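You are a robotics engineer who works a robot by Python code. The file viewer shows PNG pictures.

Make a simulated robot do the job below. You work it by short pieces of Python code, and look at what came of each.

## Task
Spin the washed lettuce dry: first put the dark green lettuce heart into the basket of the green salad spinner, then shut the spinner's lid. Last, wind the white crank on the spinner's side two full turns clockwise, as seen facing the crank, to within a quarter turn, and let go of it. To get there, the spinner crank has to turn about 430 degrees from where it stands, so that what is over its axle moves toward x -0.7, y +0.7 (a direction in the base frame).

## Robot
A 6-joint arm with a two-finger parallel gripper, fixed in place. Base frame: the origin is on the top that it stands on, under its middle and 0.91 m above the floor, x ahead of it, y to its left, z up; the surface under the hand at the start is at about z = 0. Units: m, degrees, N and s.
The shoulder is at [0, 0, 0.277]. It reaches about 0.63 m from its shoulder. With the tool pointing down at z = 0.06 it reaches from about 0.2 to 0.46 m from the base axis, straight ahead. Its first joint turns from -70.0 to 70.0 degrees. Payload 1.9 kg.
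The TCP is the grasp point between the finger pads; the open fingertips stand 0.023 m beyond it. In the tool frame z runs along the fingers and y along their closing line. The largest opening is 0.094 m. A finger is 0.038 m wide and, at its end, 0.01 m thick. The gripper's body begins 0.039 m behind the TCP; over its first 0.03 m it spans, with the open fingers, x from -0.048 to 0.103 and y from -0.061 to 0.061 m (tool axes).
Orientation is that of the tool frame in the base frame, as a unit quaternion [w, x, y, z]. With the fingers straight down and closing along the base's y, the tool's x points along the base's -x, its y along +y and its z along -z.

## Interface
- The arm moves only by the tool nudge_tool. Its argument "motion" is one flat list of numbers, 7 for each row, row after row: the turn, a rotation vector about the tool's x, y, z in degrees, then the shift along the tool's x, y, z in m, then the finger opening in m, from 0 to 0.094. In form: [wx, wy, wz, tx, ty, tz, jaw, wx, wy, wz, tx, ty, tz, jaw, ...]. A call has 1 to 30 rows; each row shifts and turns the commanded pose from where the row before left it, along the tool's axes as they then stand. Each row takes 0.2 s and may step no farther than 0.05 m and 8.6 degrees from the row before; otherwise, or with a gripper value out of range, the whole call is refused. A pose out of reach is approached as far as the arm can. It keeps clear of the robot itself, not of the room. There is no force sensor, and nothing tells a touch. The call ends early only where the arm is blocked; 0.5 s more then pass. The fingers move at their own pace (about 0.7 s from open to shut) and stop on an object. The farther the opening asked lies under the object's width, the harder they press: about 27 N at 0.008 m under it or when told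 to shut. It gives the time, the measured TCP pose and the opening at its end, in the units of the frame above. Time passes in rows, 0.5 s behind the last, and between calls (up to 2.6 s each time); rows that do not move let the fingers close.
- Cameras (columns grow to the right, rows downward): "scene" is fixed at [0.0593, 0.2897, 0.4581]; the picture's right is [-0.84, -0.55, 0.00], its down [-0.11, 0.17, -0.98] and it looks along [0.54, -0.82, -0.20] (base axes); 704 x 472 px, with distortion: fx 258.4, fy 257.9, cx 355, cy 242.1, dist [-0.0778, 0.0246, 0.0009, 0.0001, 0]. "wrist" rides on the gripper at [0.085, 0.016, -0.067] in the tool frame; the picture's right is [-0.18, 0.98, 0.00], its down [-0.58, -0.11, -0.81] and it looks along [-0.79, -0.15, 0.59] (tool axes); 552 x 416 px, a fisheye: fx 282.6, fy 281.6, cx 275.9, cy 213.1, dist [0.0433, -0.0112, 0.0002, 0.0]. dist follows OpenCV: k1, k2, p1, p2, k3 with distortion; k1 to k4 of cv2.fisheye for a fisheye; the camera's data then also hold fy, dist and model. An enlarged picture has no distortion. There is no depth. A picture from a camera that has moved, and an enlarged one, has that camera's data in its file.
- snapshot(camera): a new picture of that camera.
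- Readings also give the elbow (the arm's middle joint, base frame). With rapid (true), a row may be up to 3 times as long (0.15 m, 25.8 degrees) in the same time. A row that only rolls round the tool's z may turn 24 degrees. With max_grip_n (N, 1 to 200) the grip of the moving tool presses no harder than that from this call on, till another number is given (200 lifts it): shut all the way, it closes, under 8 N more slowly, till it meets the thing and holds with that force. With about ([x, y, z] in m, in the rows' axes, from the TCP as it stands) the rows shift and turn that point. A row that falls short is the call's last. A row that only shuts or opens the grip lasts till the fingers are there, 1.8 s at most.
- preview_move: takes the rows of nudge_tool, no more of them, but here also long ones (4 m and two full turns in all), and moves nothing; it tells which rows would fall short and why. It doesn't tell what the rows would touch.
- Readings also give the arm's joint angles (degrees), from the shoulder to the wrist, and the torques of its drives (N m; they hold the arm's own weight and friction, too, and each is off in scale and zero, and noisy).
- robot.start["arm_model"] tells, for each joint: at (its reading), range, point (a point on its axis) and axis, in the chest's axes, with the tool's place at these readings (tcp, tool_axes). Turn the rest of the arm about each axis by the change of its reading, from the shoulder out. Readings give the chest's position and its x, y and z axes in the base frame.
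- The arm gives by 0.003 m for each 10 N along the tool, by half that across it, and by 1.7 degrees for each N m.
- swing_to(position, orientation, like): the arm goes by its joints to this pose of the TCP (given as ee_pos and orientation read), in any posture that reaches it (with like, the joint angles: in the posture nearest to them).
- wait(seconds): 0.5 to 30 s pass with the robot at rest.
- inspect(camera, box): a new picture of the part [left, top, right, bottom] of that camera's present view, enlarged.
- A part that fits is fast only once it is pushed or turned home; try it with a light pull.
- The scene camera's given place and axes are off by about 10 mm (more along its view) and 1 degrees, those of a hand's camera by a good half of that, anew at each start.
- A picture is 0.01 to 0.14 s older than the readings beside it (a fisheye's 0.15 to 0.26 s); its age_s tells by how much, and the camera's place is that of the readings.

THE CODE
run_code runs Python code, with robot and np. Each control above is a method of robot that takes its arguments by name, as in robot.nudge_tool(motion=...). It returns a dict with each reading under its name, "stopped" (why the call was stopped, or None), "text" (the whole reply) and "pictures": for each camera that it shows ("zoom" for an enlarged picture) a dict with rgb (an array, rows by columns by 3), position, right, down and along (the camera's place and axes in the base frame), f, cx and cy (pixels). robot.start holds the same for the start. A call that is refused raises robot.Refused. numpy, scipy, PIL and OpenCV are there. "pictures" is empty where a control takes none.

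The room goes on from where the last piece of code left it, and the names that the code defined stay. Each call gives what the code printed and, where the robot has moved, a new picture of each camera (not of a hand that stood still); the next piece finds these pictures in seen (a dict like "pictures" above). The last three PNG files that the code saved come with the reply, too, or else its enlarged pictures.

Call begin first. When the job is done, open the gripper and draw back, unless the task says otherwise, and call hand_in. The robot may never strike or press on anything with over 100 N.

Request:
begin()

```text
The code runs in /workdir/runs/start0.
time_s: 0.0
ee_pos: [0.1819, 0.1336, 0.4768]
orientation: [0.0, 0.0, 1.0, 0.001]
grip_width: 0.0939
joint angles: [-36.1, 7.4, 0.0, 55.4, -70.8, 160.4, -34.7]
joint torques: [0.09, -3.87, -0.05, -2.44, 0.04, 0.01, 0.01]
elbow: [0.0472, 0.034, 0.5292]
chest position: [0.0002, -0.0004, 0.2772]
chest axes: [[1.0, -0.0002, 0.0], [0.0002, 1.0, 0.0], [0.0, 0.0, 1.0]]
at 0 s; pictures: scene, wrist
```

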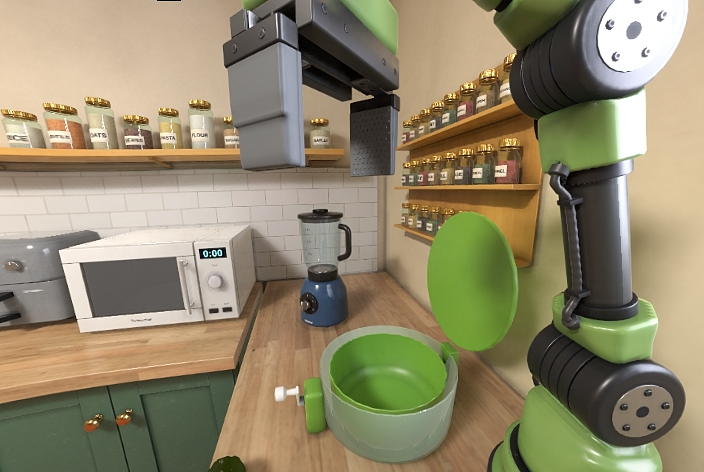

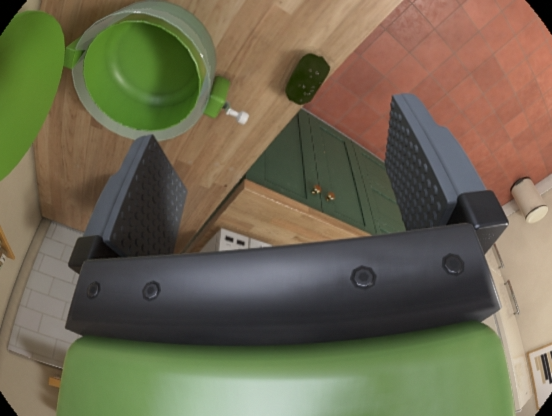

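```python
import json
s=robot.start
for k,v in s.items():
    if k=='pictures':
        for c,p in v.items():
            print(c,{a:(b if a!='rgb' else b.shape) for a,b in p.items()})
    else: print(k,v)
r=robot.inspect(camera='scene',box=[200,190,560,472])
r=robot.inspect(camera='wrist',box=[0,0,350,200])
print(r['text'])
```

```text
stopped None
text time_s: 0.0
ee_pos: [0.1819, 0.1336, 0.4768]
orientation: [0.0, 0.0, 1.0, 0.001]
grip_width: 0.0939
joint angles: [-36.1, 7.4, 0.0, 55.4, -70.8, 160.4, -34.7]
joint torques: [0.09, -3.87, -0.05, -2.44, 0.04, 0.01, 0.01]
elbow: [0.0472, 0.034, 0.5292]
chest position: [0.0002, -0.0004, 0.2772]
chest axes: [[1.0, -0.0002, 0.0], [0.0002, 1.0, 0.0], [0.0, 0.0, 1.0]]
time_s 0.0
ee_pos [0.1819, 0.1336, 0.4768]
orientation [0.0, 0.0, 1.0, 0.001]
grip_width 0.0939
joint angles [-36.1, 7.4, 0.0, 55.4, -70.8, 160.4, -34.7]
joint torques [0.09, -3.87, -0.05, -2.44, 0.04, 0.01, 0.01]
elbow [0.0472, 0.034, 0.5292]
chest position [0.0002, -0.0004, 0.2772]
chest axes [[1.0, -0.0002, 0.0], [0.0002, 1.0, 0.0], [0.0, 0.0, 1.0]]
scene {'position': array([0.0593, 0.2897, 0.4581]), 'right': array([-0.8363, -0.5483,  0.    ]), 'down': array([-0.1115,  0.1701, -0.9791]), 'along': array([ 0.5369, -0.8188, -0.2034]), 'f': 258.4, 'cx': 355.0, 'cy': 242.1, 'fy': 257.9, 'dist': array([-0.0778,  0.0246,  0.0009,  0.0001,  0.    ]), 'model': 'radial', 'age_s': 0.112, 'rgb': (472, 704, 3)}
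wrist {'position': array([0.0995, 0.148 , 0.5423]), 'right': array([0.1863, 0.9825, 0.0038]), 'down': array([ 0.5794, -0.1129,  0.8072]), 'along': array([ 0.7934, -0.1482, -0.5903]), 'f': 282.6, 'cx': 275.9, 'cy': 213.1, 'fy': 281.6, 'dist': array([ 0.0433, -0.0112,  0.0002,  0.    ]), 'model': 'fisheye', 'age_s': 0.244, 'rgb': (416, 552, 3)}
arm_model {'at': [-36.07, 7.35, 0.0, 55.37, -70.82, 160.36, -34.72], 'range': [[-68.0, 68.0], [-84.0, 118.0], [0.0, 0.0], [2.0, 147.0], [-164.0, 164.0], [-164.0, 164.0], [-172.0, 172.0]], 'point': [[0.0, 0.0, -0.107], [0.0, 0.0, 0.0], [0.008, 0.0058, 0.0767], [0.0462, 0.0336, 0.2524], [0.0837, 0.061, 0.3037], [0.1826, 0.133, 0.3668], [0.1826, 0.1331, 0.3068]], 'axis': [[0.0, 0.0, -1.0], [-0.5888, 0.8083, 0.0], [0.0, 0.0, 0.0], [-0.5888, 0.8083, 0.0], [0.7184, 0.5233, 0.4583], [0.4948, 0.7124, -0.4977], [0.0012, 0.0026, -1.0]], 'slides': [False, False, False, False, False, False, False], 'tcp': [0.1828, 0.1334, 0.1998], 'tool_axes': [[-1.0, 0.0012, -0.0012], [0.0012, 1.0, 0.0026], [0.0012, 0.0026, -1.0]]}
0.79 times; it has an f, cx and cy of its own
at 0 s; pictures: 002_zoom.png, 003_zoom.png
```

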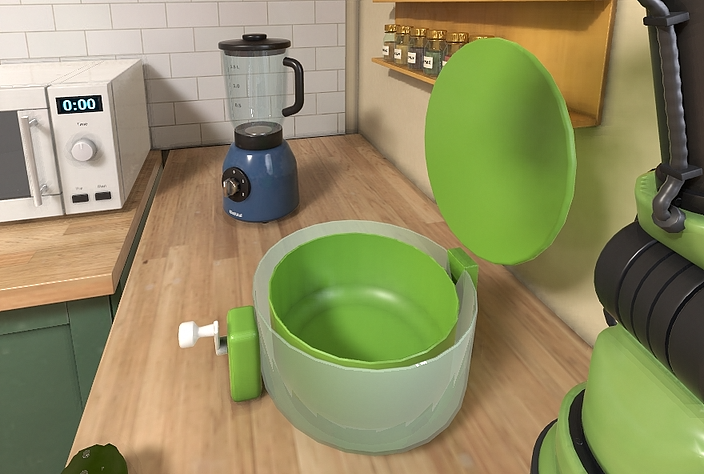

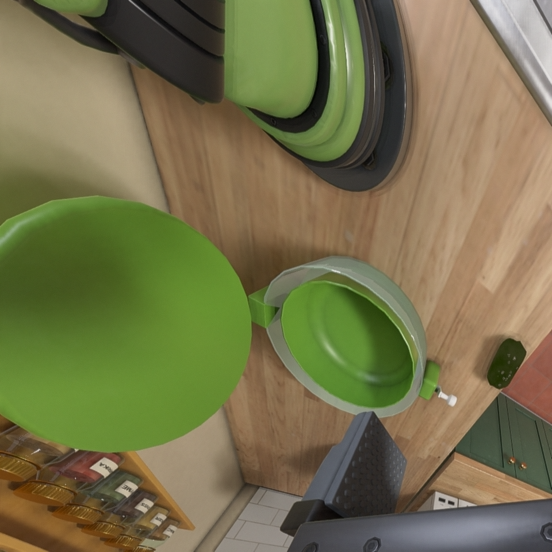

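```python
import cv2
from scipy.spatial.transform import Rotation as Rot
from PIL import Image
np.set_printoptions(precision=4,suppress=True)
def KK(p): return np.array([[p['f'],0,p['cx']],[0,p.get('fy',p['f']),p['cy']],[0,0,1.]])
def ray(p,u,v):
    pt=np.array([[[u,v]]],float)
    m=p.get('model')
    d=p.get('dist')
    if d is None or m is None:
        x=(u-p['cx'])/p['f'];y=(v-p['cy'])/p.get('fy',p['f'])
    elif m=='fisheye':
        x,y=cv2.fisheye.undistortPoints(pt,KK(p),np.array(d,float))[0,0]
    else:
        x,y=cv2.undistortPointsIter(pt,KK(p),np.array(d,float),None,None,(3,100,1e-9))[0,0]
    r=np.array(p['right'])*x+np.array(p['down'])*y+np.array(p['along'])
    return np.array(p['position']),r/np.linalg.norm(r)
def proj(p,X):
    X=np.atleast_2d(np.array(X,float))-p['position']
    c=np.stack([X@p['right'],X@p['down'],X@p['along']],1)
    m=p.get('model');d=p.get('dist')
    if d is None or m is None:
        return np.stack([c[:,0]/c[:,2]*p['f']+p['cx'],c[:,1]/c[:,2]*p.get('fy',p['f'])+p['cy']],1)
    if m=='fisheye':
        rr=np.hypot(c[:,0],c[:,1]);th=np.arctan2(rr,c[:,2])
        td=th*(1+d[0]*th**2+d[1]*th**4+d[2]*th**6+d[3]*th**8)
        return np.stack([c[:,0]/rr*td*p['f']+p['cx'],c[:,1]/rr*td*p['fy']+p['cy']],1)
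    return cv2.projectPoints(c,np.zeros(3),np.zeros(3),KK(p),np.array(d,float))[0][:,0]
def onz(p,u,v,z=0):
    o,r=ray(p,u,v);return o+r*(z-o[2])/r[2]
def tri(*obs):
    A=np.zeros((3,3));b=np.zeros(3);rs=[]
    for p,u,v in obs:
        o,r=ray(p,u,v);M=np.eye(3)-np.outer(r,r);A+=M;b+=M@o;rs.append((o,M))
    X=np.linalg.solve(A,b)
    return X,[round(float(np.linalg.norm(M@(X-o))),4) for o,M in rs]
S0=s['pictures']['scene'];W0=s['pictures']['wrist']
print('knob',tri((S0,281,394),(W0,243,118)))
print('hinge',tri((S0,450,353),(W0,72,56)))
print('lettuce',tri((S0,229,470),(W0,308,78)), onz(W0,308,78,0.02))
print('box',tri((S0,314,383),(W0,219,96)))
print('lid', tri((S0,472,280),(W0,5,85)))
Z1=r['pictures']['zoom'];print({a:b for a,b in Z1.items() if a!='rgb'})
r1=robot.inspect(camera='scene',box=[260,350,350,440])
r2=robot.inspect(camera='wrist',box=[190,40,340,140])
```

```text
knob (array([0.3985, 0.0278, 0.0811]), [0.0005, 0.0005])
hinge (array([ 0.1552, -0.2053,  0.1272]), [0.0055, 0.0055])
lettuce (array([0.3351, 0.1646, 0.0937]), [0.0057, 0.0057]) [0.3675 0.1638 0.02  ]
box (array([0.3151, 0.0179, 0.138 ]), [0.0043, 0.0043])
lid (array([ 0.1192, -0.162 ,  0.3069]), [0.0015, 0.0015])
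{'position': array([0.0995, 0.148 , 0.5423]), 'right': array([0.1863, 0.9825, 0.0038]), 'down': array([ 0.5794, -0.1129,  0.8072]), 'along': array([ 0.7934, -0.1482, -0.5903]), 'f': 223.4, 'cx': 478.9, 'cy': 478.9, 'age_s': 0.244}
at 0 s; pictures: 004_zoom.png, 005_zoom.png
```

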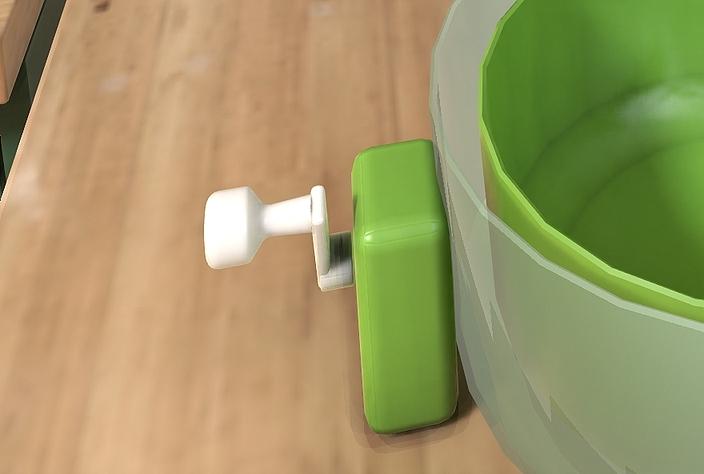

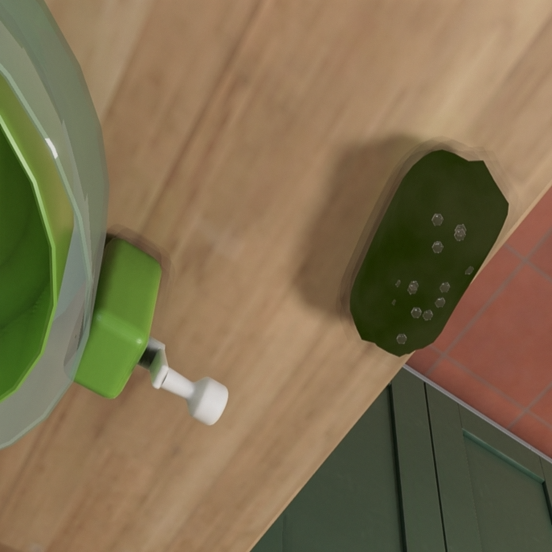

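```python
from scipy.optimize import least_squares
AM=s['arm_model'];CH=np.array([0,0,0.277])
AT=np.array(AM['at']);RNG=np.array(AM['range']);PT=np.array(AM['point'])+CH;AX=np.array(AM['axis'],float)
IDX=[0,1,3,4,5,6]
T0=np.array(AM['tcp'])+CH;R0=Rot.from_matrix(np.array(AM['tool_axes']).T).as_matrix()
def fk(q,full=False):
    R=np.eye(3);t=np.zeros(3);pts=[]
    for i in IDX:
        pts.append(R@PT[i]+t)
        Ri=Rot.from_rotvec(AX[i]/np.linalg.norm(AX[i])*np.radians(q[i]-AT[i])).as_matrix()
        t=R@(PT[i]-Ri@PT[i])+t;R=R@Ri
    if full: return R@T0+t,R@R0,np.array(pts)
    return R@T0+t,R@R0
def ik(p,R,q0):
    def ex(x):
        q=np.zeros(7);q[IDX]=x;return q
    def f(x):
        pp,RR=fk(ex(x));return np.r_[(pp-p),0.2*Rot.from_matrix(RR@R.T).as_rotvec()]
    x0=np.clip(np.array(q0,float)[IDX],RNG[IDX,0]+.01,RNG[IDX,1]-.01)
    o=least_squares(f,x0,bounds=(RNG[IDX,0],RNG[IDX,1]),x_scale=50)
    return ex(o.x),float(np.linalg.norm(o.fun))
def ikall(p,R,n=25):
    rs=np.random.RandomState(0);out=[]
    for k in range(n):
        q,e=ik(p,R,rs.uniform(RNG[:,0],RNG[:,1]+1e-9))
        if e<1e-3 and not any(np.abs(q-o).max()<2 for o in out): out.append(q)
    return out
def q2R(q): return Rot.from_quat([q[1],q[2],q[3],q[0]]).as_matrix()
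def R2q(R):
    x=Rot.from_matrix(R).as_quat();return [float(x[3]),float(x[0]),float(x[1]),float(x[2])]
def Rdown(yaw,tilt=0,roll=0):
    # yaw: direction (deg) of the tool's -x (camera looks that way); tilt>0: fingers lean toward that way
    Rb=np.array([[-1,0,0],[0,1,0],[0,0,-1.]]).T
    return Rot.from_euler('z',yaw,degrees=True).as_matrix()@Rot.from_euler('y',-tilt,degrees=True).as_matrix()@Rot.from_euler('x',roll,degrees=True).as_matrix()@Rb
ST={'p':np.array(s['ee_pos']),'R':q2R(s['orientation']),'jaw':0.094,'q':np.array(s['joint angles'])}
print(fk(ST['q']))
for p,R in [((0.36,0.16,0.25),Rdown(0)),((0.36,0.16,0.03),Rdown(-45)),((0.36,0.16,0.03),Rdown(135)),((0.25,-0.11,0.15),Rdown(-45)),((0.40,0.03,0.08),Rdown(-135)),((0.40,0.03,0.08),Rdown(45)),((0.40,0.03,0.03),Rdown(-135,20)),((0.3,0.05,0.3),Rdown(0,-20))]:
    print(p,R[:,0],R[:,2]);
    for q in ikall(np.array(p),R,15): print('   ',q.round(0))
print(robot.preview_move(motion=[0,0,0,-0.1,0,0.15,0.094])['text'])
```

```text
(array([0.1827, 0.1337, 0.4765]), array([[-1.    ,  0.0012, -0.0006],
       [ 0.0012,  1.    ,  0.0024],
       [ 0.0006,  0.0024, -1.    ]]))
(0.36, 0.16, 0.25) [-1.  0.  0.] [ 0.  0. -1.]
    [-24.  43.   0.  63. -26.  88.  -2.]
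    [ -24.   43.    0.   63. -154.  -88. -130.]
(0.36, 0.16, 0.03) [-0.7071  0.7071  0.    ] [ 0.  0. -1.]
    [-24.  70.   0.  72. -11.  44.  58.]
(0.36, 0.16, 0.03) [ 0.7071 -0.7071  0.    ] [ 0.  0. -1.]
    [ -24.   70.    0.   72.  -11.   44. -122.]
(0.25, -0.11, 0.15) [-0.7071  0.7071  0.    ] [ 0.  0. -1.]
    [ 24.  32.   0. 120.  -8.  33.  13.]
(0.4, 0.03, 0.08) [0.7071 0.7071 0.    ] [ 0.  0. -1.]
    [ -4.  63.   0.  72. -14.  53. 125.]
(0.4, 0.03, 0.08) [-0.7071 -0.7071  0.    ] [ 0.  0. -1.]
    [ -4.  63.   0.  72. -14.  53. -55.]
(0.4, 0.03, 0.03) [ 0.6645  0.6645 -0.342 ] [-0.2418 -0.2418 -0.9397]
    [ -9.  87.   0.  33. -39.  92. 121.]
    [  -9.   87.    0.   32. -164.  -93.   -4.]
(0.3, 0.05, 0.3) [-0.9397  0.      0.342 ] [-0.342   0.     -0.9397]
    [ -8.  32.   0.  72. -37. 118. -32.]
    [  -8.   32.    0.   72. -137. -118. -132.]
every row is in reach
at 0 s; pictures: scene, wrist
```

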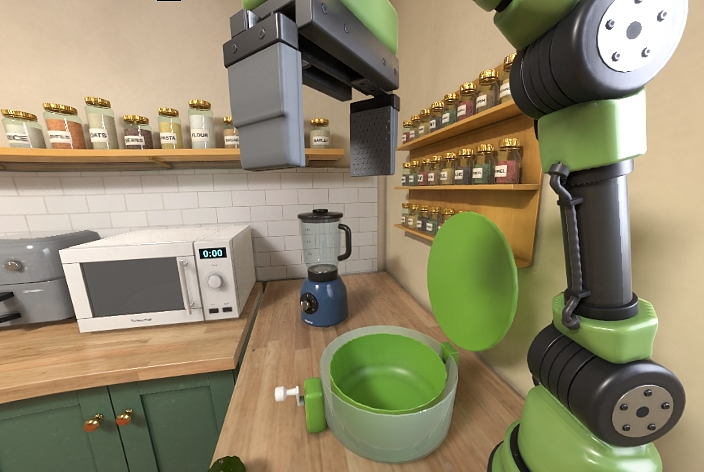

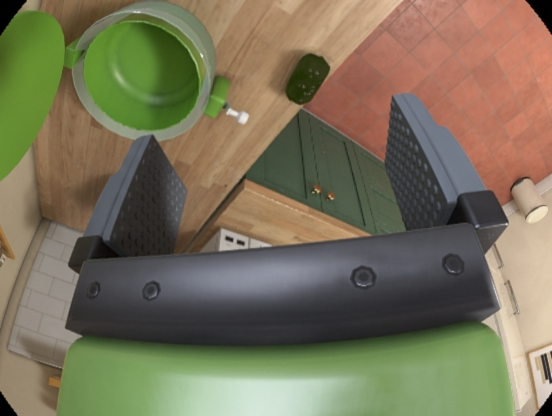

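```python
from scipy.spatial.transform import Slerp
def rows_for(path,p0=None,R0_=None):
    p=ST['p'].copy() if p0 is None else p0;R=ST['R'].copy() if R0_ is None else R0_;rows=[]
    for (pn,Rn,j) in path:
        rows.append(list(np.degrees(Rot.from_matrix(R.T@Rn).as_rotvec()))+list(R.T@(pn-p))+[j]);p=pn;R=Rn
    return rows
def line(p0,Ra,p1,Rb,j,step=0.03,ang=7):
    a=np.degrees(Rot.from_matrix(Ra.T@Rb).magnitude())
    n=max(1,int(np.ceil(np.linalg.norm(p1-p0)/step)),int(np.ceil(a/ang)))
    sl=Slerp([0,1],Rot.from_matrix([Ra,Rb]))
    return [(p0+(p1-p0)*k/n,sl(k/n).as_matrix(),j) for k in range(1,n+1)]
def check(path):
    q=ST['q'].copy();worst=0;jump=0;qs=[]
    for p,R,j in path:
        qn,e=ik(p,R,q);worst=max(worst,e);jump=max(jump,np.abs(qn-q).max());q=qn;qs.append(q)
    return worst,jump,np.array(qs)
LAST={}
def report(r):
    ST['q']=np.array(r['joint angles']);LAST['r']=r
    pm=np.array(r['ee_pos']);Rm=q2R(r['orientation'])
    print('t',r['time_s'],'pos',pm,'err',(pm-ST['p']).round(4),'rot',np.degrees(Rot.from_matrix(Rm@ST['R'].T).as_rotvec()).round(1),'grip',r['grip_width'],'q',ST['q'],'tq',r['joint torques'],'stopped',r['stopped'])
def run(path,chk=True,**kw):
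    if chk:
        w,jm,qs=check(path)
        if w>0.002 or jm>35:
            print('NOT RUN: ik',w,'jump',jm);print(qs.round(0));raise RuntimeError('ik')
    for k in range(0,len(path),30):
        seg=path[k:k+30]
        r=robot.nudge_tool(motion=[float(x) for row in rows_for(seg) for x in row],**kw)
        ST['p'],ST['R'],ST['jaw']=seg[-1][0].copy(),seg[-1][1].copy(),seg[-1][2]
        report(r)
        if r['stopped']:
            print(r['text']);ST['p']=np.array(r['ee_pos']);ST['R']=q2R(r['orientation']);raise RuntimeError('stopped')
    return r
def go(p=None,R=None,jaw=None,step=0.03,ang=7,**kw):
    p=ST['p'] if p is None else np.array(p,float);R=ST['R'] if R is None else R;jaw=ST['jaw'] if jaw is None else jaw
    return run(line(ST['p'],ST['R'],p,R,jaw,step,ang),**kw)
def snap(c='wrist'): return robot.snapshot(camera=c)['pictures'][c]
def zoom(c,box): return robot.inspect(camera=c,box=[int(b) for b in box])['pictures']['zoom']
r=go((0.30,0.16,0.25),Rdown(-45))
print(r['text'])
W1=snap()
```

```text
t 2.5 pos [0.3016 0.1616 0.2497] err [ 0.0016  0.0016 -0.0003] rot [-0.1  0.1 -0.4] grip 0.0939 q [-28.   30.1   0.   87.2 -20.6  74.1  52.6] tq [0.39, -6.07, -0.04, -2.9, 0.11, -0.09, 0.05] stopped None
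time_s: 2.5
ee_pos: [0.3016, 0.1616, 0.2497]
orientation: [-0.001, 0.386, 0.923, -0.001]
grip_width: 0.0939
joint angles: [-28.0, 30.1, 0.0, 87.2, -20.6, 74.1, 52.6]
joint torques: [0.39, -6.07, -0.04, -2.9, 0.11, -0.09, 0.05]
elbow: [0.131, 0.0684, 0.4885]
joints allow a turn about the tool's z of: [120.0, -220.0]
chest position: [0.0002, -0.0004, 0.2772]
chest axes: [[1.0, 0.0, 0.0], [0.0, 1.0, 0.0], [0.0, 0.0, 1.0]]
at 2 s; pictures: scene, wrist
```

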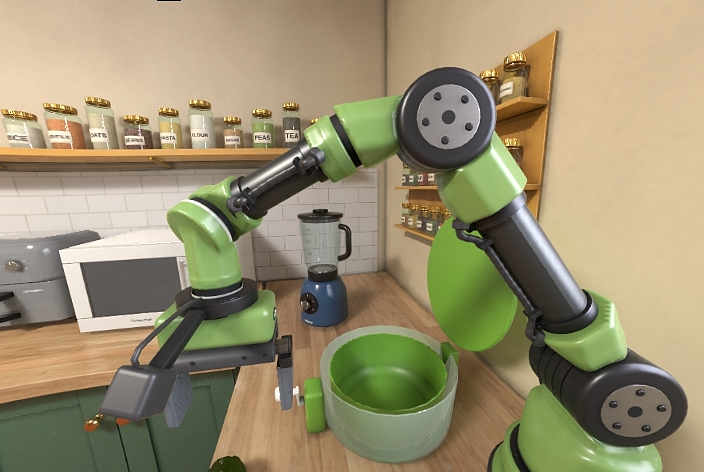

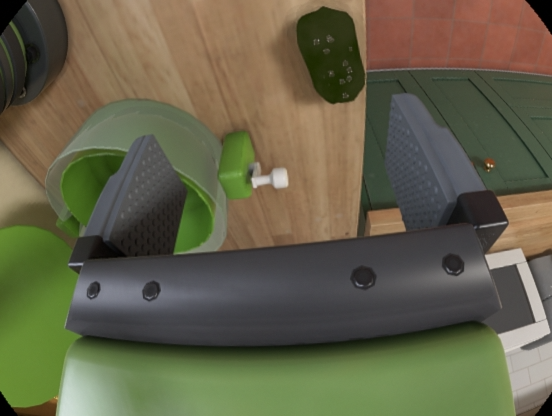

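```python
Zl1=zoom('wrist',[275,0,385,110])
Zc1=zoom('wrist',[205,120,305,220])
print('knob',tri((S0,281,394),(W0,243,118),(W1,280,178)))
print('knob',tri((W0,243,118),(W1,280,178)))
print('lettuce',tri((W0,308,78),(W1,331,54)))
print('hinge',tri((S0,450,353),(W0,72,56),(W1,68,222)))
for z in (Zl1,Zc1): print({a:b for a,b in z.items() if a!='rgb'})
Zs1=zoom('wrist',[0,80,260,340])
```

```text
knob (array([0.3978, 0.0281, 0.0816]), [0.0003, 0.0007, 0.0005])
knob (array([0.3978, 0.0283, 0.0819]), [0.0006, 0.0006])
lettuce (array([0.3734, 0.1645, 0.0066]), [0.0009, 0.0009])
hinge (array([ 0.1568, -0.2204,  0.1094]), [0.008, 0.0065, 0.0071])
{'position': array([0.254 , 0.2309, 0.3169]), 'right': array([ 0.8271,  0.5621, -0.0012]), 'down': array([ 0.334 , -0.4897,  0.8054]), 'along': array([ 0.4521, -0.6665, -0.5928]), 'f': 933.9, 'cx': 46.1, 'cy': 907.7, 'age_s': 0.23}
{'position': array([0.254 , 0.2309, 0.3169]), 'right': array([ 0.8271,  0.5621, -0.0012]), 'down': array([ 0.334 , -0.4897,  0.8054]), 'along': array([ 0.4521, -0.6665, -0.5928]), 'f': 1479.6, 'cx': 392.1, 'cy': 514.8, 'age_s': 0.23}
at 2 s; pictures: 011_zoom.png, 012_zoom.png, 013_zoom.png
```

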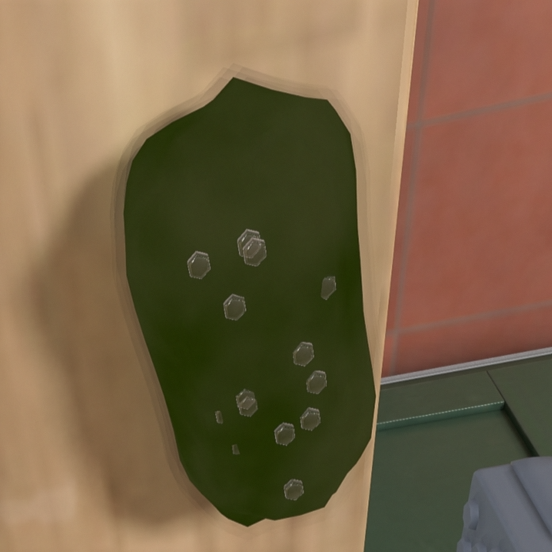

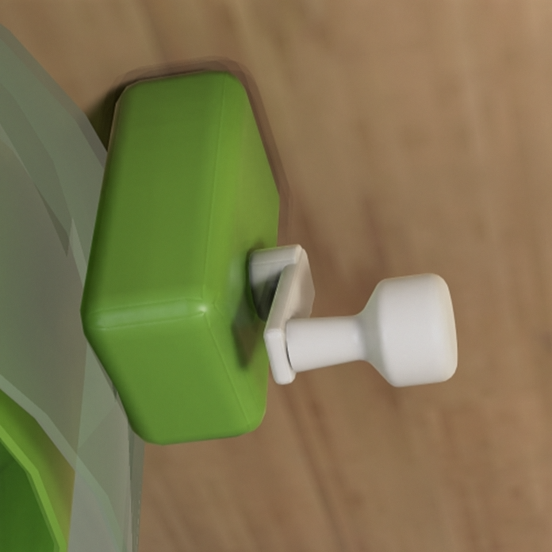

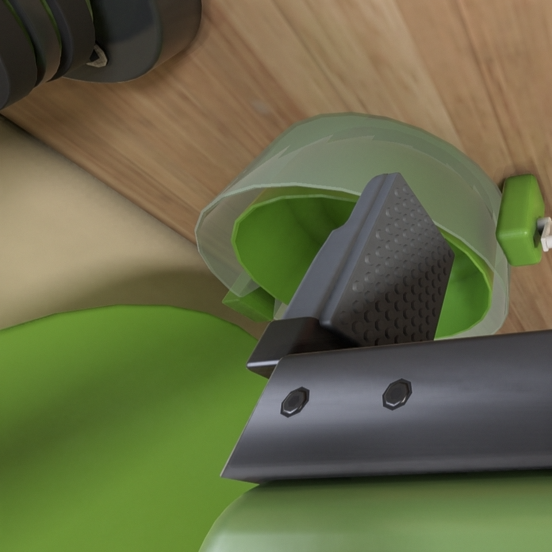

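```python
r=go((0.42,0.14,0.21),Rdown(-125))
W2=snap()
print(proj(W2,[0.398,0.028,0.082]))
u,v=proj(W2,[0.385,0.015,0.06])[0]
Zc2=zoom('wrist',[u-60,v-60,u+60,v+60])
```

```text
t 5.4 pos [0.4207 0.1399 0.211 ] err [ 0.0007 -0.0001  0.001 ] rot [ 0.1  0.1 -0.2] grip 0.0939 q [-18.3  62.3   0.   34.  -31.1 100.9 112.3] tq [0.18, -8.55, -0.01, -3.28, -0.06, 0.06, 0.05] stopped None
[[342.9922 159.6232]]
at 5 s; pictures: scene, wrist, 016_zoom.png
```

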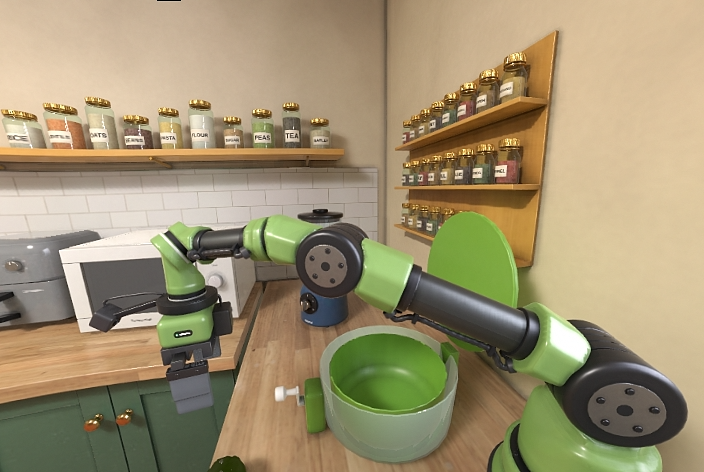

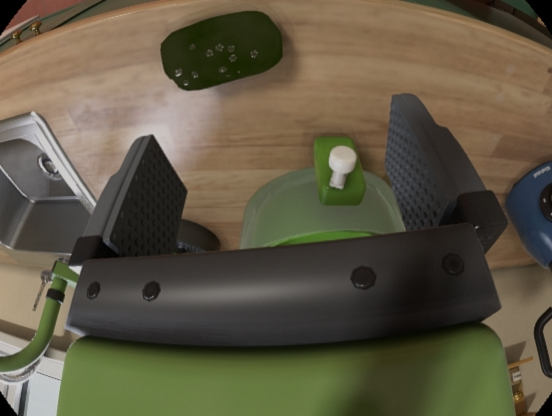

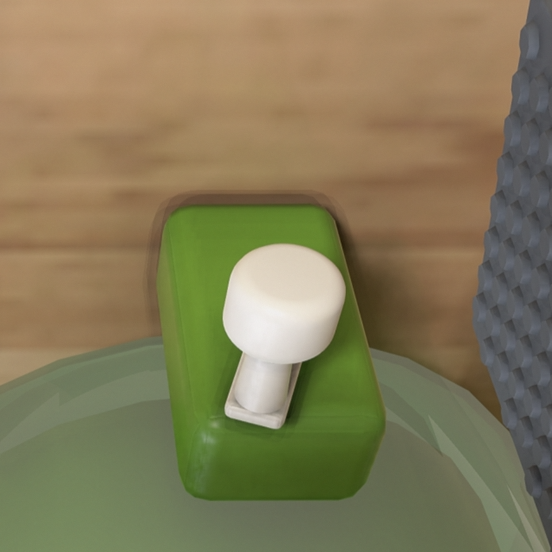

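```python
Zl2=zoom('wrist',[150,0,295,100])
def mask(p,seed):
    im=p['rgb'].astype(int)
    m=((im[...,1]<75)&(im[...,0]<62)&(im[...,2]<30)&(im[...,1]>im[...,0]-3)).astype(np.uint8)
    n,l=cv2.connectedComponents(m);mm=(l==l[seed[1],seed[0]]).astype(np.uint8)
    c=max(cv2.findContours(mm,cv2.RETR_EXTERNAL,cv2.CHAIN_APPROX_NONE)[0],key=len)
    o=np.zeros_like(mm);cv2.fillPoly(o,[cv2.convexHull(c)],1);return o
Zl0=r2['pictures']['zoom']
views=[(Zl0,mask(Zl0,(420,190))),(Zl1,mask(Zl1,(240,150))),(W2,mask(W2,(245,30)))]
g=np.stack(np.meshgrid(np.arange(0.28,0.46,0.002),np.arange(0.08,0.25,0.002),np.arange(0.0,0.08,0.002),indexing='ij'),-1).reshape(-1,3)
ok=np.ones(len(g),bool)
for p,m in views:
    uv=proj(p,g).round().astype(int);ins=(uv[:,0]>=0)&(uv[:,0]<m.shape[1])&(uv[:,1]>=0)&(uv[:,1]<m.shape[0])
    o=np.zeros(len(g),bool);o[ins]=m[uv[ins,1],uv[ins,0]]>0;ok&=o;print(m.sum(),ok.sum())
P=g[ok];c=P.mean(0);print(c,P.min(0),P.max(0))
w,V=np.linalg.eigh(np.cov(P[:,:2].T));print(V,np.degrees(np.arctan2(V[1,1],V[0,1])))
for z in np.arange(0,0.07,0.006):
    Q=P[np.abs(P[:,2]-z)<1e-4]
    if len(Q): e=(Q[:,:2]-c[:2])@V;print(round(z,3),e.min(0),e.max(0))
print('edge',onz(W1,367,30,0),onz(W1,362,200,0))
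```

```text
20235 62868
87290 49443
7084 36180
[0.3737 0.1645 0.0254] [0.318 0.114 0.   ] [0.428 0.21  0.078]
[[-0.5686 -0.8226]
 [-0.8226  0.5686]] 145.34542910759805
0.0 [-0.0336 -0.057 ] [0.0317 0.0517]
0.006 [-0.0333 -0.0576] [0.0316 0.0539]
0.012 [-0.0308 -0.057 ] [0.0316 0.0555]
0.018 [-0.0284 -0.0572] [0.0309 0.0572]
0.024 [-0.0261 -0.057 ] [0.0283 0.0572]
0.03 [-0.0238 -0.0531] [0.025  0.0539]
0.036 [-0.0217 -0.0492] [0.0227 0.0512]
0.042 [-0.0194 -0.0449] [0.0194 0.0479]
0.048 [-0.0172 -0.041 ] [0.017  0.0452]
0.054 [-0.015  -0.0371] [0.0137 0.0419]
0.06 [-0.0126 -0.0326] [0.0115 0.0379]
0.066 [-0.0103 -0.0293] [0.0082 0.0335]
edge [0.3871 0.2121 0.    ] [ 0.6028 -0.0033  0.    ]
at 5 s; pictures: 018_zoom.png
```

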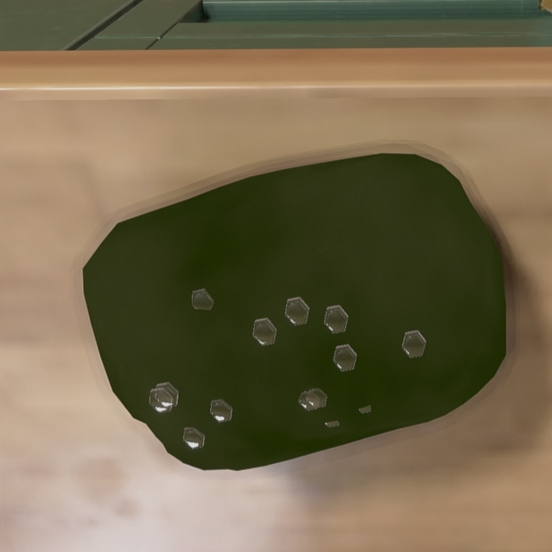

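```python
for a,b in [((293,489),(414,343)),((251,247),(163,398)),((247,402),(313,399)),((328,287),(202,299)),((284,434),(344,357)),((199,264),(194,437)),((234,307),(221,410))]:
    print(tri((Zl1,*a),(Zl2,*b)))
print('knob end',tri((Zc1,448,326),(Zc2,286,281)))
print('stem base',tri((Zc1,291,345),(Zc2,259,397)))
print('box bottom corner',tri((Zc1,238,72),(Zc2,168,207)))
r=go((0.36,0.04,0.30),Rdown(-135,-15))
W3=snap()
```

```text
(array([0.4033, 0.1462, 0.0435]), [0.0008, 0.0008])
(array([0.3468, 0.1859, 0.0455]), [0.0009, 0.0009])
(array([0.3735, 0.1569, 0.0431]), [0.0006, 0.0006])
(array([0.3722, 0.1898, 0.0391]), [0.0011, 0.0011])
(array([0.3883, 0.157 , 0.0442]), [0.001, 0.001])
(array([0.3401, 0.1746, 0.0405]), [0.0007, 0.0007])
(array([0.3535, 0.173 , 0.0431]), [0.0009, 0.0009])
knob end (array([0.4025, 0.0342, 0.0827]), [0.0004, 0.0004])
stem base (array([0.3765, 0.008 , 0.0824]), [0.0007, 0.0007])
box bottom corner (array([ 0.3573,  0.0065, -0.007 ]), [0.0003, 0.0003])
t 7.1 pos [0.3598 0.0389 0.299 ] err [-0.0002 -0.0011 -0.001 ] rot [ 0.4 -0.   0.1] grip 0.0939 q [ -1.4  24.7   0.   83.4  -7.9  72.1 111.6] tq [0.35, -6.8, -0.06, -2.93, 0.18, -0.16, -0.02] stopped None
at 7 s; pictures: scene, wrist
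```

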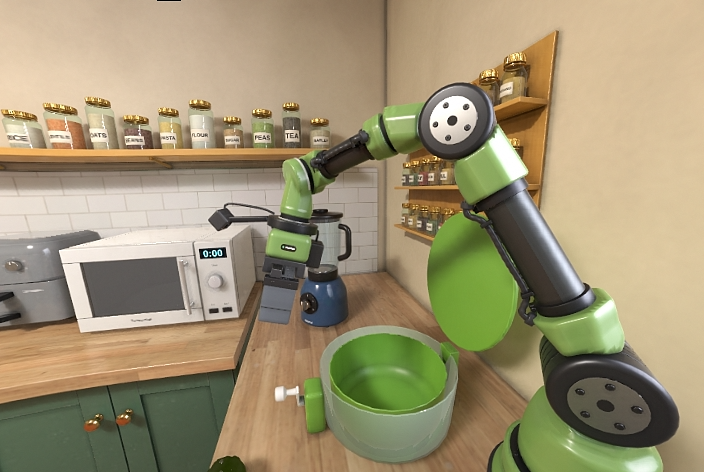

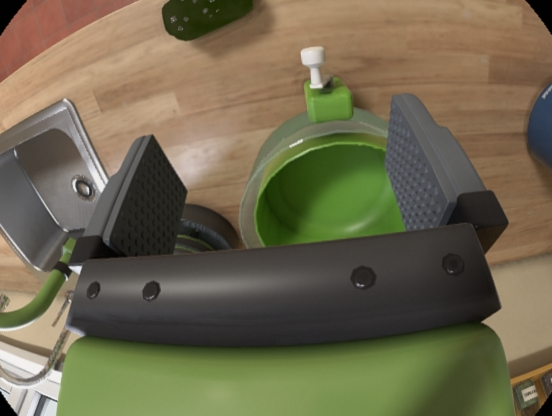

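```python
Zs2=zoom('scene',[300,310,480,470])
Zh=zoom('scene',[415,310,495,390])
Zc3=zoom('wrist',[280,35,370,125])
```

```text
at 7 s; pictures: 022_zoom.png, 023_zoom.png, 024_zoom.png
```

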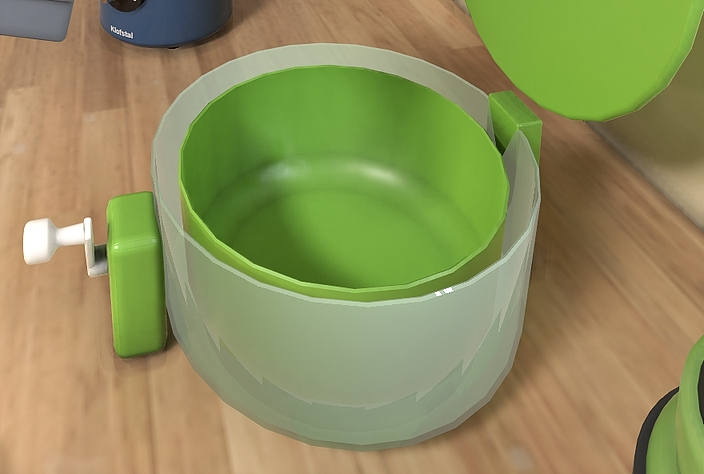

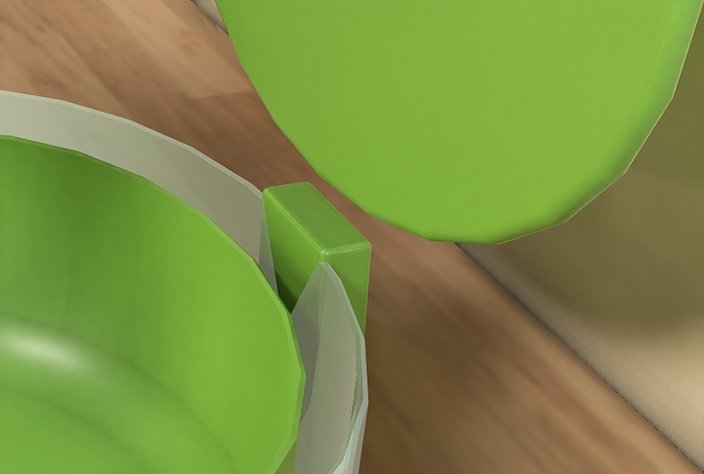

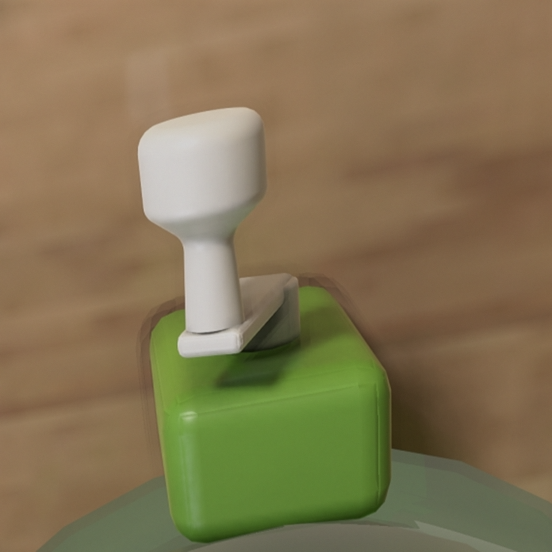

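```python
def circ(c,n,rad,N=720):
    n=np.array(n,float);n/=np.linalg.norm(n);a=np.cross(n,[0.7,-0.7,0.01]);a/=np.linalg.norm(a);b=np.cross(n,a)
    t=np.linspace(0,2*np.pi,N)[:,None];return np.array(c)+rad*(np.cos(t)*a+np.sin(t)*b)
def cres(C,obs):
    out=[]
    for p,pts in obs:
        for u,v in pts:
            o,r_=ray(p,u,v);D=C-o;out.append(np.linalg.norm(D-np.outer(D@r_,r_),axis=1).min())
    return np.array(out)
def fith(obs,x0):
    o=least_squares(lambda x:cres(circ(x[:3],[0,0,1],x[3],3000),obs),x0,diff_step=1e-2,x_scale=0.01);return o.x,np.sqrt((o.fun**2).mean())
ob_out=[(Zs2,[(152,150),(158,130),(177,97),(202,77),(240,57),(300,44),(360,45),(400,53),(445,70),(485,95),(528,145),(539,190),(534,218),(520,243),(497,266),(462,285),(420,298),(375,303),(320,301),(265,287),(222,265),(186,238),(163,205),(153,175)]),
(Z1,[(265,300),(275,278),(310,266),(365,280),(405,315),(424,360),(422,390),(400,414),(350,410),(310,390),(275,350)]),
(W3,[(241,215),(250,185),(270,158),(300,141),(345,133),(380,138)])]
ob_in=[(Zs2,[(180,160),(190,125),(208,103),(240,81),(285,68),(335,65),(380,72),(425,90),(465,113),(495,145),(509,190),(503,215),(488,245),(440,278),(400,288),(355,289),(305,281),(255,262),(215,232),(190,195)]),
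(Z1,[(281,313),(288,293),(315,280),(360,288),(395,315),(412,350),(413,385),(393,405),(350,399),(320,385),(290,350)]),
(W3,[(256,215),(265,187),(285,164),(315,149),(350,144),(380,149)])]
print(fith(ob_out,[0.26,-0.11,0.12,0.12]));print(fith(ob_in,[0.26,-0.11,0.12,0.10]))
ob_lid=[(S0,[(466,211),(445,222),(431,245),(427,275),(433,310),(452,340),(478,351),(500,342),(515,315),(519,285),(513,250),(497,224)]),
(Z1,[(100,196),(150,205),(195,230),(230,265),(248,305),(252,340),(240,380),(205,420),(150,447),(100,451),(50,445),(0,420),(0,226),(50,200)]),
(Zs1,[(0,329),(100,306),(170,306),(230,322),(262,340)])]
def ln(az,el): return np.array([np.cos(az)*np.cos(el),np.sin(az)*np.cos(el),np.sin(el)])
o=least_squares(lambda x:cres(circ(x[:3],ln(x[4],x[5]),x[3],3000),ob_lid),[0.13,-0.23,0.27,0.13,0.78,0.2],diff_step=1e-2,x_scale=[.01,.01,.01,.01,.1,.1]);print(o.x,np.degrees(o.x[4:]),np.sqrt((o.fun**2).mean()))
print('knob end',tri((Zc1,448,326),(Zc2,286,281),(Zc3,199,124)))
print('stem base',tri((Zc1,291,345),(Zc2,259,397),(Zc3,214,321)))
print('hinge block', tri((Zh,324,254),(Zs1,240,304)),tri((Zh,369,245),(Zs1,222,303)),tri((Zh,369,245),(Z1,248,295)))
```

```text
(array([ 0.2552, -0.1204,  0.1216,  0.1323]), np.float64(0.0034937144418366968))
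(array([ 0.2554, -0.1218,  0.1099,  0.1141]), np.float64(0.003941114998941579))
[ 0.1475 -0.2245  0.2758  0.1342  0.7995  0.1032] [45.8096  5.9106] 0.005326289121337812
knob end (array([0.4036, 0.0361, 0.084 ]), [0.0019, 0.0011, 0.0025])
stem base (array([0.3779, 0.0105, 0.0839]), [0.0023, 0.0015, 0.003])
hinge block (array([ 0.1498, -0.2213,  0.1135]), [0.0021, 0.0021]) (array([ 0.1353, -0.2307,  0.1149]), [0.0041, 0.0041]) (array([ 0.1349, -0.1918,  0.144 ]), [0.004, 0.004])
at 7 s; pictures: none, as the robot has not moved
```

```python
Zl3=zoom('wrist',[155,0,260,50])
r=go((0.3735,0.165,0.22),Rdown(-35))
r=go((0.3735,0.165,0.11),Rdown(-35))
W4=snap()
u,v=proj(W4,[0.3735,0.165,0.03])[0];print(u,v)
Zl4=zoom('wrist',[u-90,max(0,v-90),u+90,v+90])
```

```text
t 10.7 pos [0.3741 0.164  0.2217] err [ 0.0006 -0.001   0.0017] rot [ 0.1  0.1 -0.3] grip 0.0939 q [-23.6  48.7   0.   59.8 -24.4  84.9  34.3] tq [-0.22, -7.79, -0.04, -3.01, 0.14, -0.1, -0.03] stopped None
t 12.0 pos [0.3746 0.1649 0.11  ] err [ 0.0011 -0.0001  0.    ] rot [ 0.1 -0.  -0.2] grip 0.0939 q [-23.6  60.1   0.   68.6 -15.9  60.   42.6] tq [-0.26, -7.93, -0.03, -2.35, 0.14, -0.08, 0.05] stopped None
276.5874156052369 94.85652830739956
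at 12 s; pictures: scene, wrist, 025_zoom.png, 029_zoom.png
```

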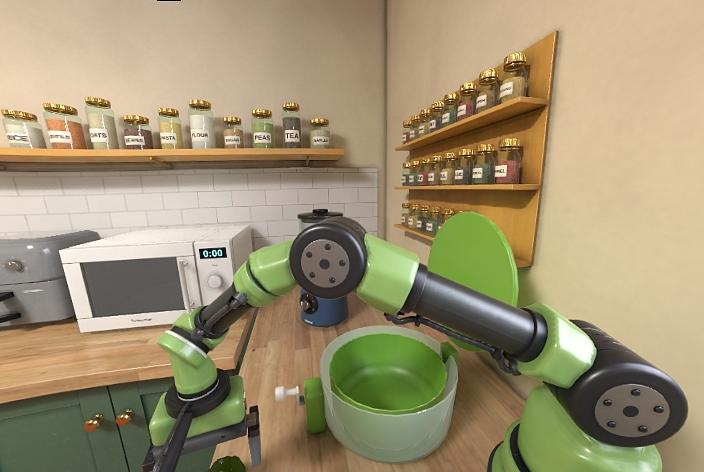

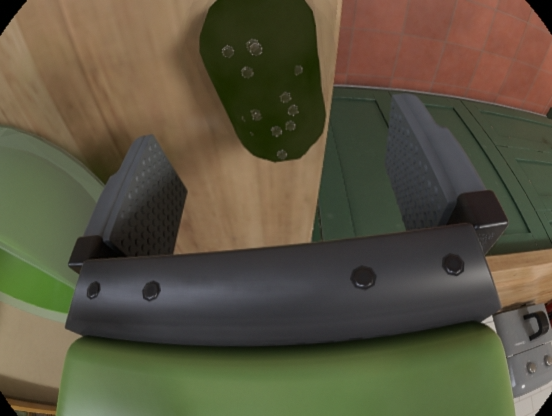

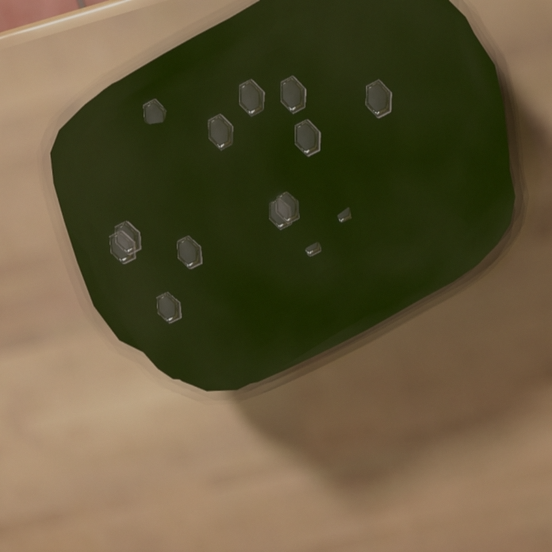

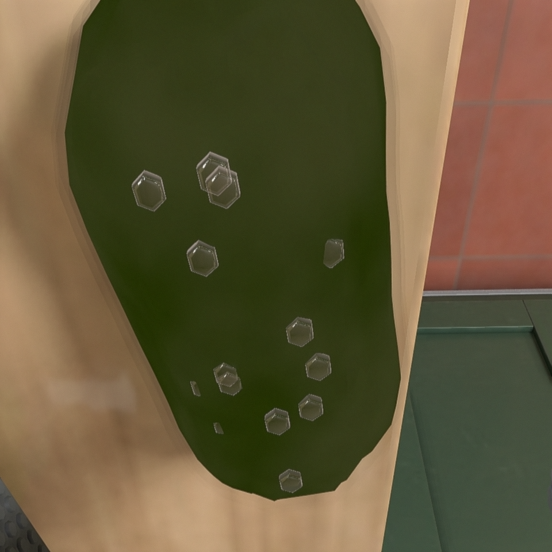

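```python
V=[Zl0,Zl1,Zl2,Zl3,Zl4]
D={'A':[(402,339),(293,489),(414,343),(378,98),(290,480)],
'B':[(437,219),(199,264),(194,437),(169,307),(148,190)],
'C':[(437,247),(234,307),(221,410),(190,252),(202,258)],
'D':[(469,271),(328,287),(202,299),(153,111),(334,253)],
'E':[(445,287),(303,353),(264,331),(220,131),(299,332)],
'F':[(441,302),(316,382),(296,310),(251,97),(318,366)],
'G':[(428,315),(310,418),(336,318),(292,94),(311,407)],
'H':[(416,313),(284,434),(344,357),(308,137),(277,421)],
'I':[(398,284),(218,417),(331,424),(313,249),(195,388)],
'J':[(395,304),(235,449),(365,409),(345,215),(218,428)]}
TR={k:[(V[i],*v[i]) for i in range(5)] for k,v in D.items()}
TR['kend']=[(Zc1,448,326),(Zc2,286,281),(Zc3,199,124),(Zl0,219,405)]
TR['kbase']=[(Zc1,291,345),(Zc2,259,397),(Zc3,214,321),(Zl0,163,376)]
TR['boxtop']=[(Zc1,204,308),(Zc2,384,412) ,(Zc3,384,376)][:0] or [(Zc1,204,308),(Zc2,213,424),(Zc3,186,413)]
def adj(p,x):
    Rc=np.array([p['right'],p['down'],p['along']]).T
    Rn=Rc@Rot.from_rotvec(x[3:6]).as_matrix()
    q=dict(p);q['position']=np.array(p['position'])+Rc@x[:3];q['right'],q['down'],q['along']=Rn.T;return q
def bres(x):
    out=[]
    for k,obs in TR.items():
        ob=[(adj(p,x),u,v) for p,u,v in obs];X,_=tri(*ob)
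        for p,u,v in ob:
            o_,r_=ray(p,u,v);d=X-o_;out+=list((d-r_*(d@r_))/0.0007)
    return np.r_[out,x[:3]/0.004,x[3:]/0.01]
o=least_squares(bres,np.zeros(6),x_scale=0.01);XW=o.x;print(XW[:3],np.degrees(XW[3:]),(bres(np.zeros(6))**2).sum(),(o.fun**2).sum())
def triw(*obs): return tri(*[(adj(p,XW),u,v) for p,u,v in obs])
for k,obs in TR.items(): print(k,triw(*obs))
Rm=q2R(LAST['r']['orientation']);pm=np.array(LAST['r']['ee_pos'])
for sx in(1,-1):
  for sy in (-1,1):
    X=pm+Rm@np.array([0.019*sx,0.047*sy,0.023]);print(sx,sy,proj(W4,X),proj(adj(W4,XW),X))
print('box bottom',triw((Zc1,238,72),(Zc2,168,207)))
```

```text
[0.001  0.0004 0.0154] [ 0.7183 -0.1113  0.1884] 1228.6636858680426 83.90266707896058
A (array([0.4011, 0.1428, 0.0468]), [0.0002, 0.0008, 0.0006, 0.0007, 0.001])
B (array([0.3411, 0.1691, 0.0431]), [0.0009, 0.0012, 0.0006, 0.001, 0.0003])
C (array([0.3539, 0.1677, 0.0459]), [0.0007, 0.001, 0.0006, 0.0008, 0.0003])
D (array([0.3715, 0.1838, 0.0429]), [0.0004, 0.001, 0.0009, 0.0011, 0.0007])
E (array([0.3769, 0.1698, 0.0448]), [0.0004, 0.0009, 0.0008, 0.0008, 0.0008])
F (array([0.3856, 0.1667, 0.0436]), [0.0005, 0.0011, 0.0007, 0.0007, 0.0009])
G (array([0.3912, 0.1591, 0.0444]), [0.0001, 0.0008, 0.0007, 0.0008, 0.0008])
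H (array([0.387 , 0.1527, 0.0472]), [0.0002, 0.0009, 0.0004, 0.0006, 0.0008])
I (array([0.3702, 0.1449, 0.044 ]), [0.0004, 0.0007, 0.0003, 0.0006, 0.0006])
J (array([0.3799, 0.1413, 0.0453]), [0.0006, 0.0005, 0.0004, 0.0006, 0.0008])
kend (array([0.4006, 0.0355, 0.0826]), [0.001, 0.0009, 0.0009, 0.0005])
kbase (array([0.3762, 0.0109, 0.0825]), [0.0011, 0.0008, 0.0005, 0.0005])
boxtop (array([0.3579, 0.0028, 0.0741]), [0.0009, 0.0006, 0.0007])
1 -1 [[162.4184 148.0797]] [[145.4341 142.2578]]
1 1 [[390.6006 114.1643]] [[404.7152 101.0753]]
-1 -1 [[195.9664 202.078 ]] [[185.4554 203.695 ]]
-1 1 [[382.2592 179.9159]] [[393.3914 177.8514]]
box bottom (array([ 0.3577,  0.0101, -0.0033]), [0.0, 0.0])
at 12 s; pictures: none, as the robot has not moved
```

```python
W4b=snap()
for a in (W4,seen['wrist'],W4b): print(a['position'],a['along'],a['age_s'],np.abs(a['rgb'].astype(int)-W4b['rgb']).mean())
r=robot.wait(seconds=1);report(r)
Zl4b=zoom('wrist',[276-90,4,276+90,184]);print({a:b for a,b in Zl4b.items() if a!='rgb'},{a:b for a,b in Zl4.items() if a!='rgb'})
Zf=zoom('wrist',[60,60,500,300])
```

```text
[0.3146 0.2245 0.1764] [ 0.5629 -0.5761 -0.5927] 0.233 5.208794941471572
[0.3146 0.2245 0.1764] [ 0.5629 -0.5761 -0.5927] 0.233 3.3829808853586028
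[0.3146 0.2245 0.1764] [ 0.5629 -0.5761 -0.5927] 0.233 0.0
t 13.0 pos [0.3744 0.165  0.1099] err [ 0.0009  0.     -0.0001] rot [ 0.1 -0.  -0.2] grip 0.0939 q [-23.7  60.1   0.   68.6 -15.9  59.9  42.7] tq [0.08, -8.36, -0.06, -2.61, 0.04, 0.0, 0.0] stopped None
{'position': array([0.3145, 0.2246, 0.1763]), 'right': array([0.7161, 0.6981, 0.0019]), 'down': array([ 0.4126, -0.4254,  0.8054]), 'along': array([ 0.5631, -0.576 , -0.5926]), 'f': 670.0, 'cx': 275.5, 'cy': 621.2, 'age_s': 0.234} {'position': array([0.3146, 0.2245, 0.1764]), 'right': array([0.7162, 0.6979, 0.0018]), 'down': array([ 0.4126, -0.4255,  0.8054]), 'along': array([ 0.5629, -0.5761, -0.5927]), 'f': 670.0, 'cx': 275.5, 'cy': 621.2, 'age_s': 0.233}
at 13 s; pictures: scene, wrist, 033_zoom.png, 034_zoom.png
```

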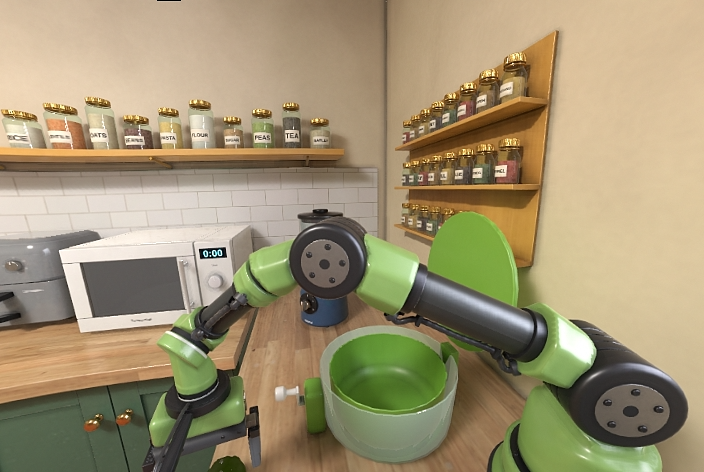

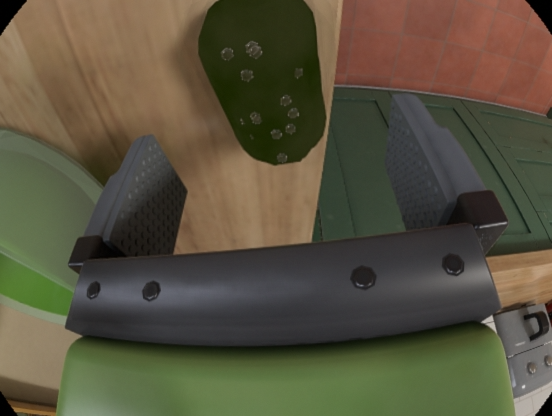

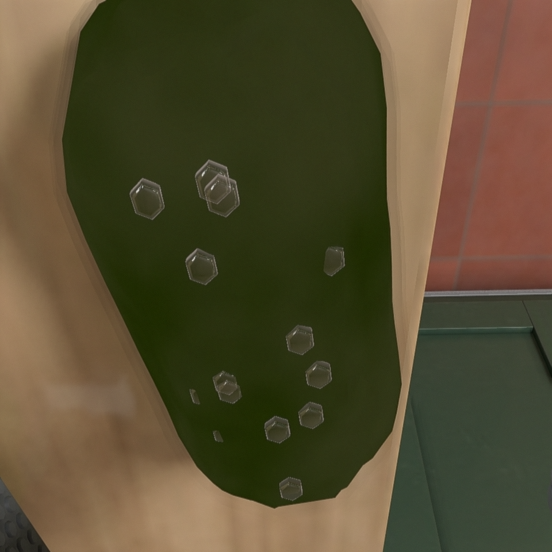

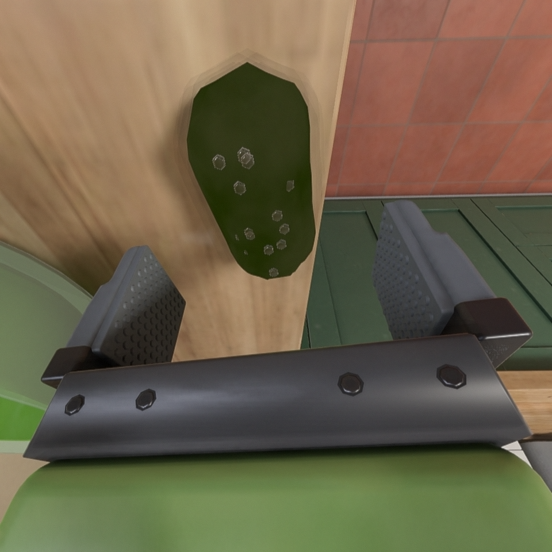

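```python
def rest(t=0.7):
    r=robot.wait(seconds=t);report(r);return r
LC=np.array([0.373,0.163,0.04])
def zat(X,h,c='wrist'):
    w=snap(c);u,v=proj(w,X)[0];H,Wd=w['rgb'].shape[:2]
    return zoom(c,[max(0,u-h),max(0,v-h),min(Wd,u+h),min(H,v+h)])
CV=[Zl4b]
for p,R in [((0.385,0.19,0.13),Rdown(-125,-10)),((0.34,0.135,0.16),Rdown(50,0)),((0.36,0.20,0.21),Rdown(-60,-30))]:
    go((ST['p'][0],ST['p'][1],max(ST['p'][2],0.16)));go(p,R);rest()
    CV.append(zat(LC,70))
```

```text
t 14.1 pos [0.3753 0.1642 0.1591] err [ 0.0018 -0.0008 -0.0009] rot [ 0.2 -0.1 -0.2] grip 0.0939 q [-23.7  53.8   0.   67.  -18.9  69.5  39.7] tq [0.0, -8.67, -0.01, -3.03, -0.05, 0.09, -0.04] stopped None
t 17.2 pos [0.3845 0.1897 0.1314] err [-0.0005 -0.0003  0.0014] rot [ 0.2 -0.2 -0.3] grip 0.0939 q [-24.2  56.6   0.   70.8  -6.1  51.4 130.9] tq [-0.08, -8.8, 0.01, -2.55, 0.17, -0.23, 0.05] stopped None
t 17.9 pos [0.3845 0.1897 0.1314] err [-0.0005 -0.0003  0.0014] rot [ 0.2 -0.1 -0.1] grip 0.0939 q [-24.2  56.5   0.   70.8  -6.1  51.4 130.9] tq [0.08, -8.38, -0.04, -2.85, 0.08, -0.14, 0.0] stopped None
t 18.7 pos [0.3856 0.1904 0.1607] err [0.0006 0.0004 0.0007] rot [ 0.1 -0.2 -0.1] grip 0.0939 q [-24.4  53.    0.   69.2  -8.6  57.4 130.2] tq [0.12, -8.81, -0.02, -2.97, 0.04, -0.05, -0.04] stopped None
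t 24.5 pos [0.3418 0.1343 0.1601] err [ 0.0018 -0.0007  0.0001] rot [-0.   0.1 -0.2] grip 0.0939 q [-21.6  44.9   0.   86.1 -15.4  57.4 -43.4] tq [-0.34, -7.8, -0.05, -2.34, -0.07, 0.01, -0.03] stopped None
t 25.2 pos [0.3417 0.1344 0.1601] err [ 0.0017 -0.0006  0.0001] rot [-0.   0.1 -0.2] grip 0.0939 q [-21.7  44.9   0.   86.1 -15.5  57.4 -43.4] tq [0.1, -7.31, -0.01, -2.55, 0.02, 0.01, 0.02] stopped None
t 25.4 pos [0.3417 0.1344 0.1601] err [ 0.0017 -0.0006  0.0001] rot [-0.   0.1 -0.2] grip 0.0939 q [-21.7  44.9   0.   86.1 -15.5  57.4 -43.4] tq [0.08, -7.38, 0.0, -2.51, 0.02, 0.01, 0.01] stopped None
t 29.4 pos [0.3602 0.1986 0.2113] err [ 0.0002 -0.0014  0.0013] rot [-0.2 -0.1  0.2] grip 0.0939 q [-17.6  54.9   0.   55.9   1.8  93.3  40.9] tq [-0.05, -8.84, -0.01, -2.58, 0.59, 0.24, 0.05] stopped None
t 30.1 pos [0.3601 0.1987 0.2113] err [ 0.0001 -0.0013  0.0013] rot [-0.2 -0.1  0.2] grip 0.0939 q [-17.6  54.9   0.   55.9   1.8  93.3  40.9] tq [0.05, -8.27, -0.05, -2.88, 0.5, 0.33, 0.0] stopped None
at 30 s; pictures: scene, wrist, 040_zoom.png, 045_zoom.png, 050_zoom.png
```

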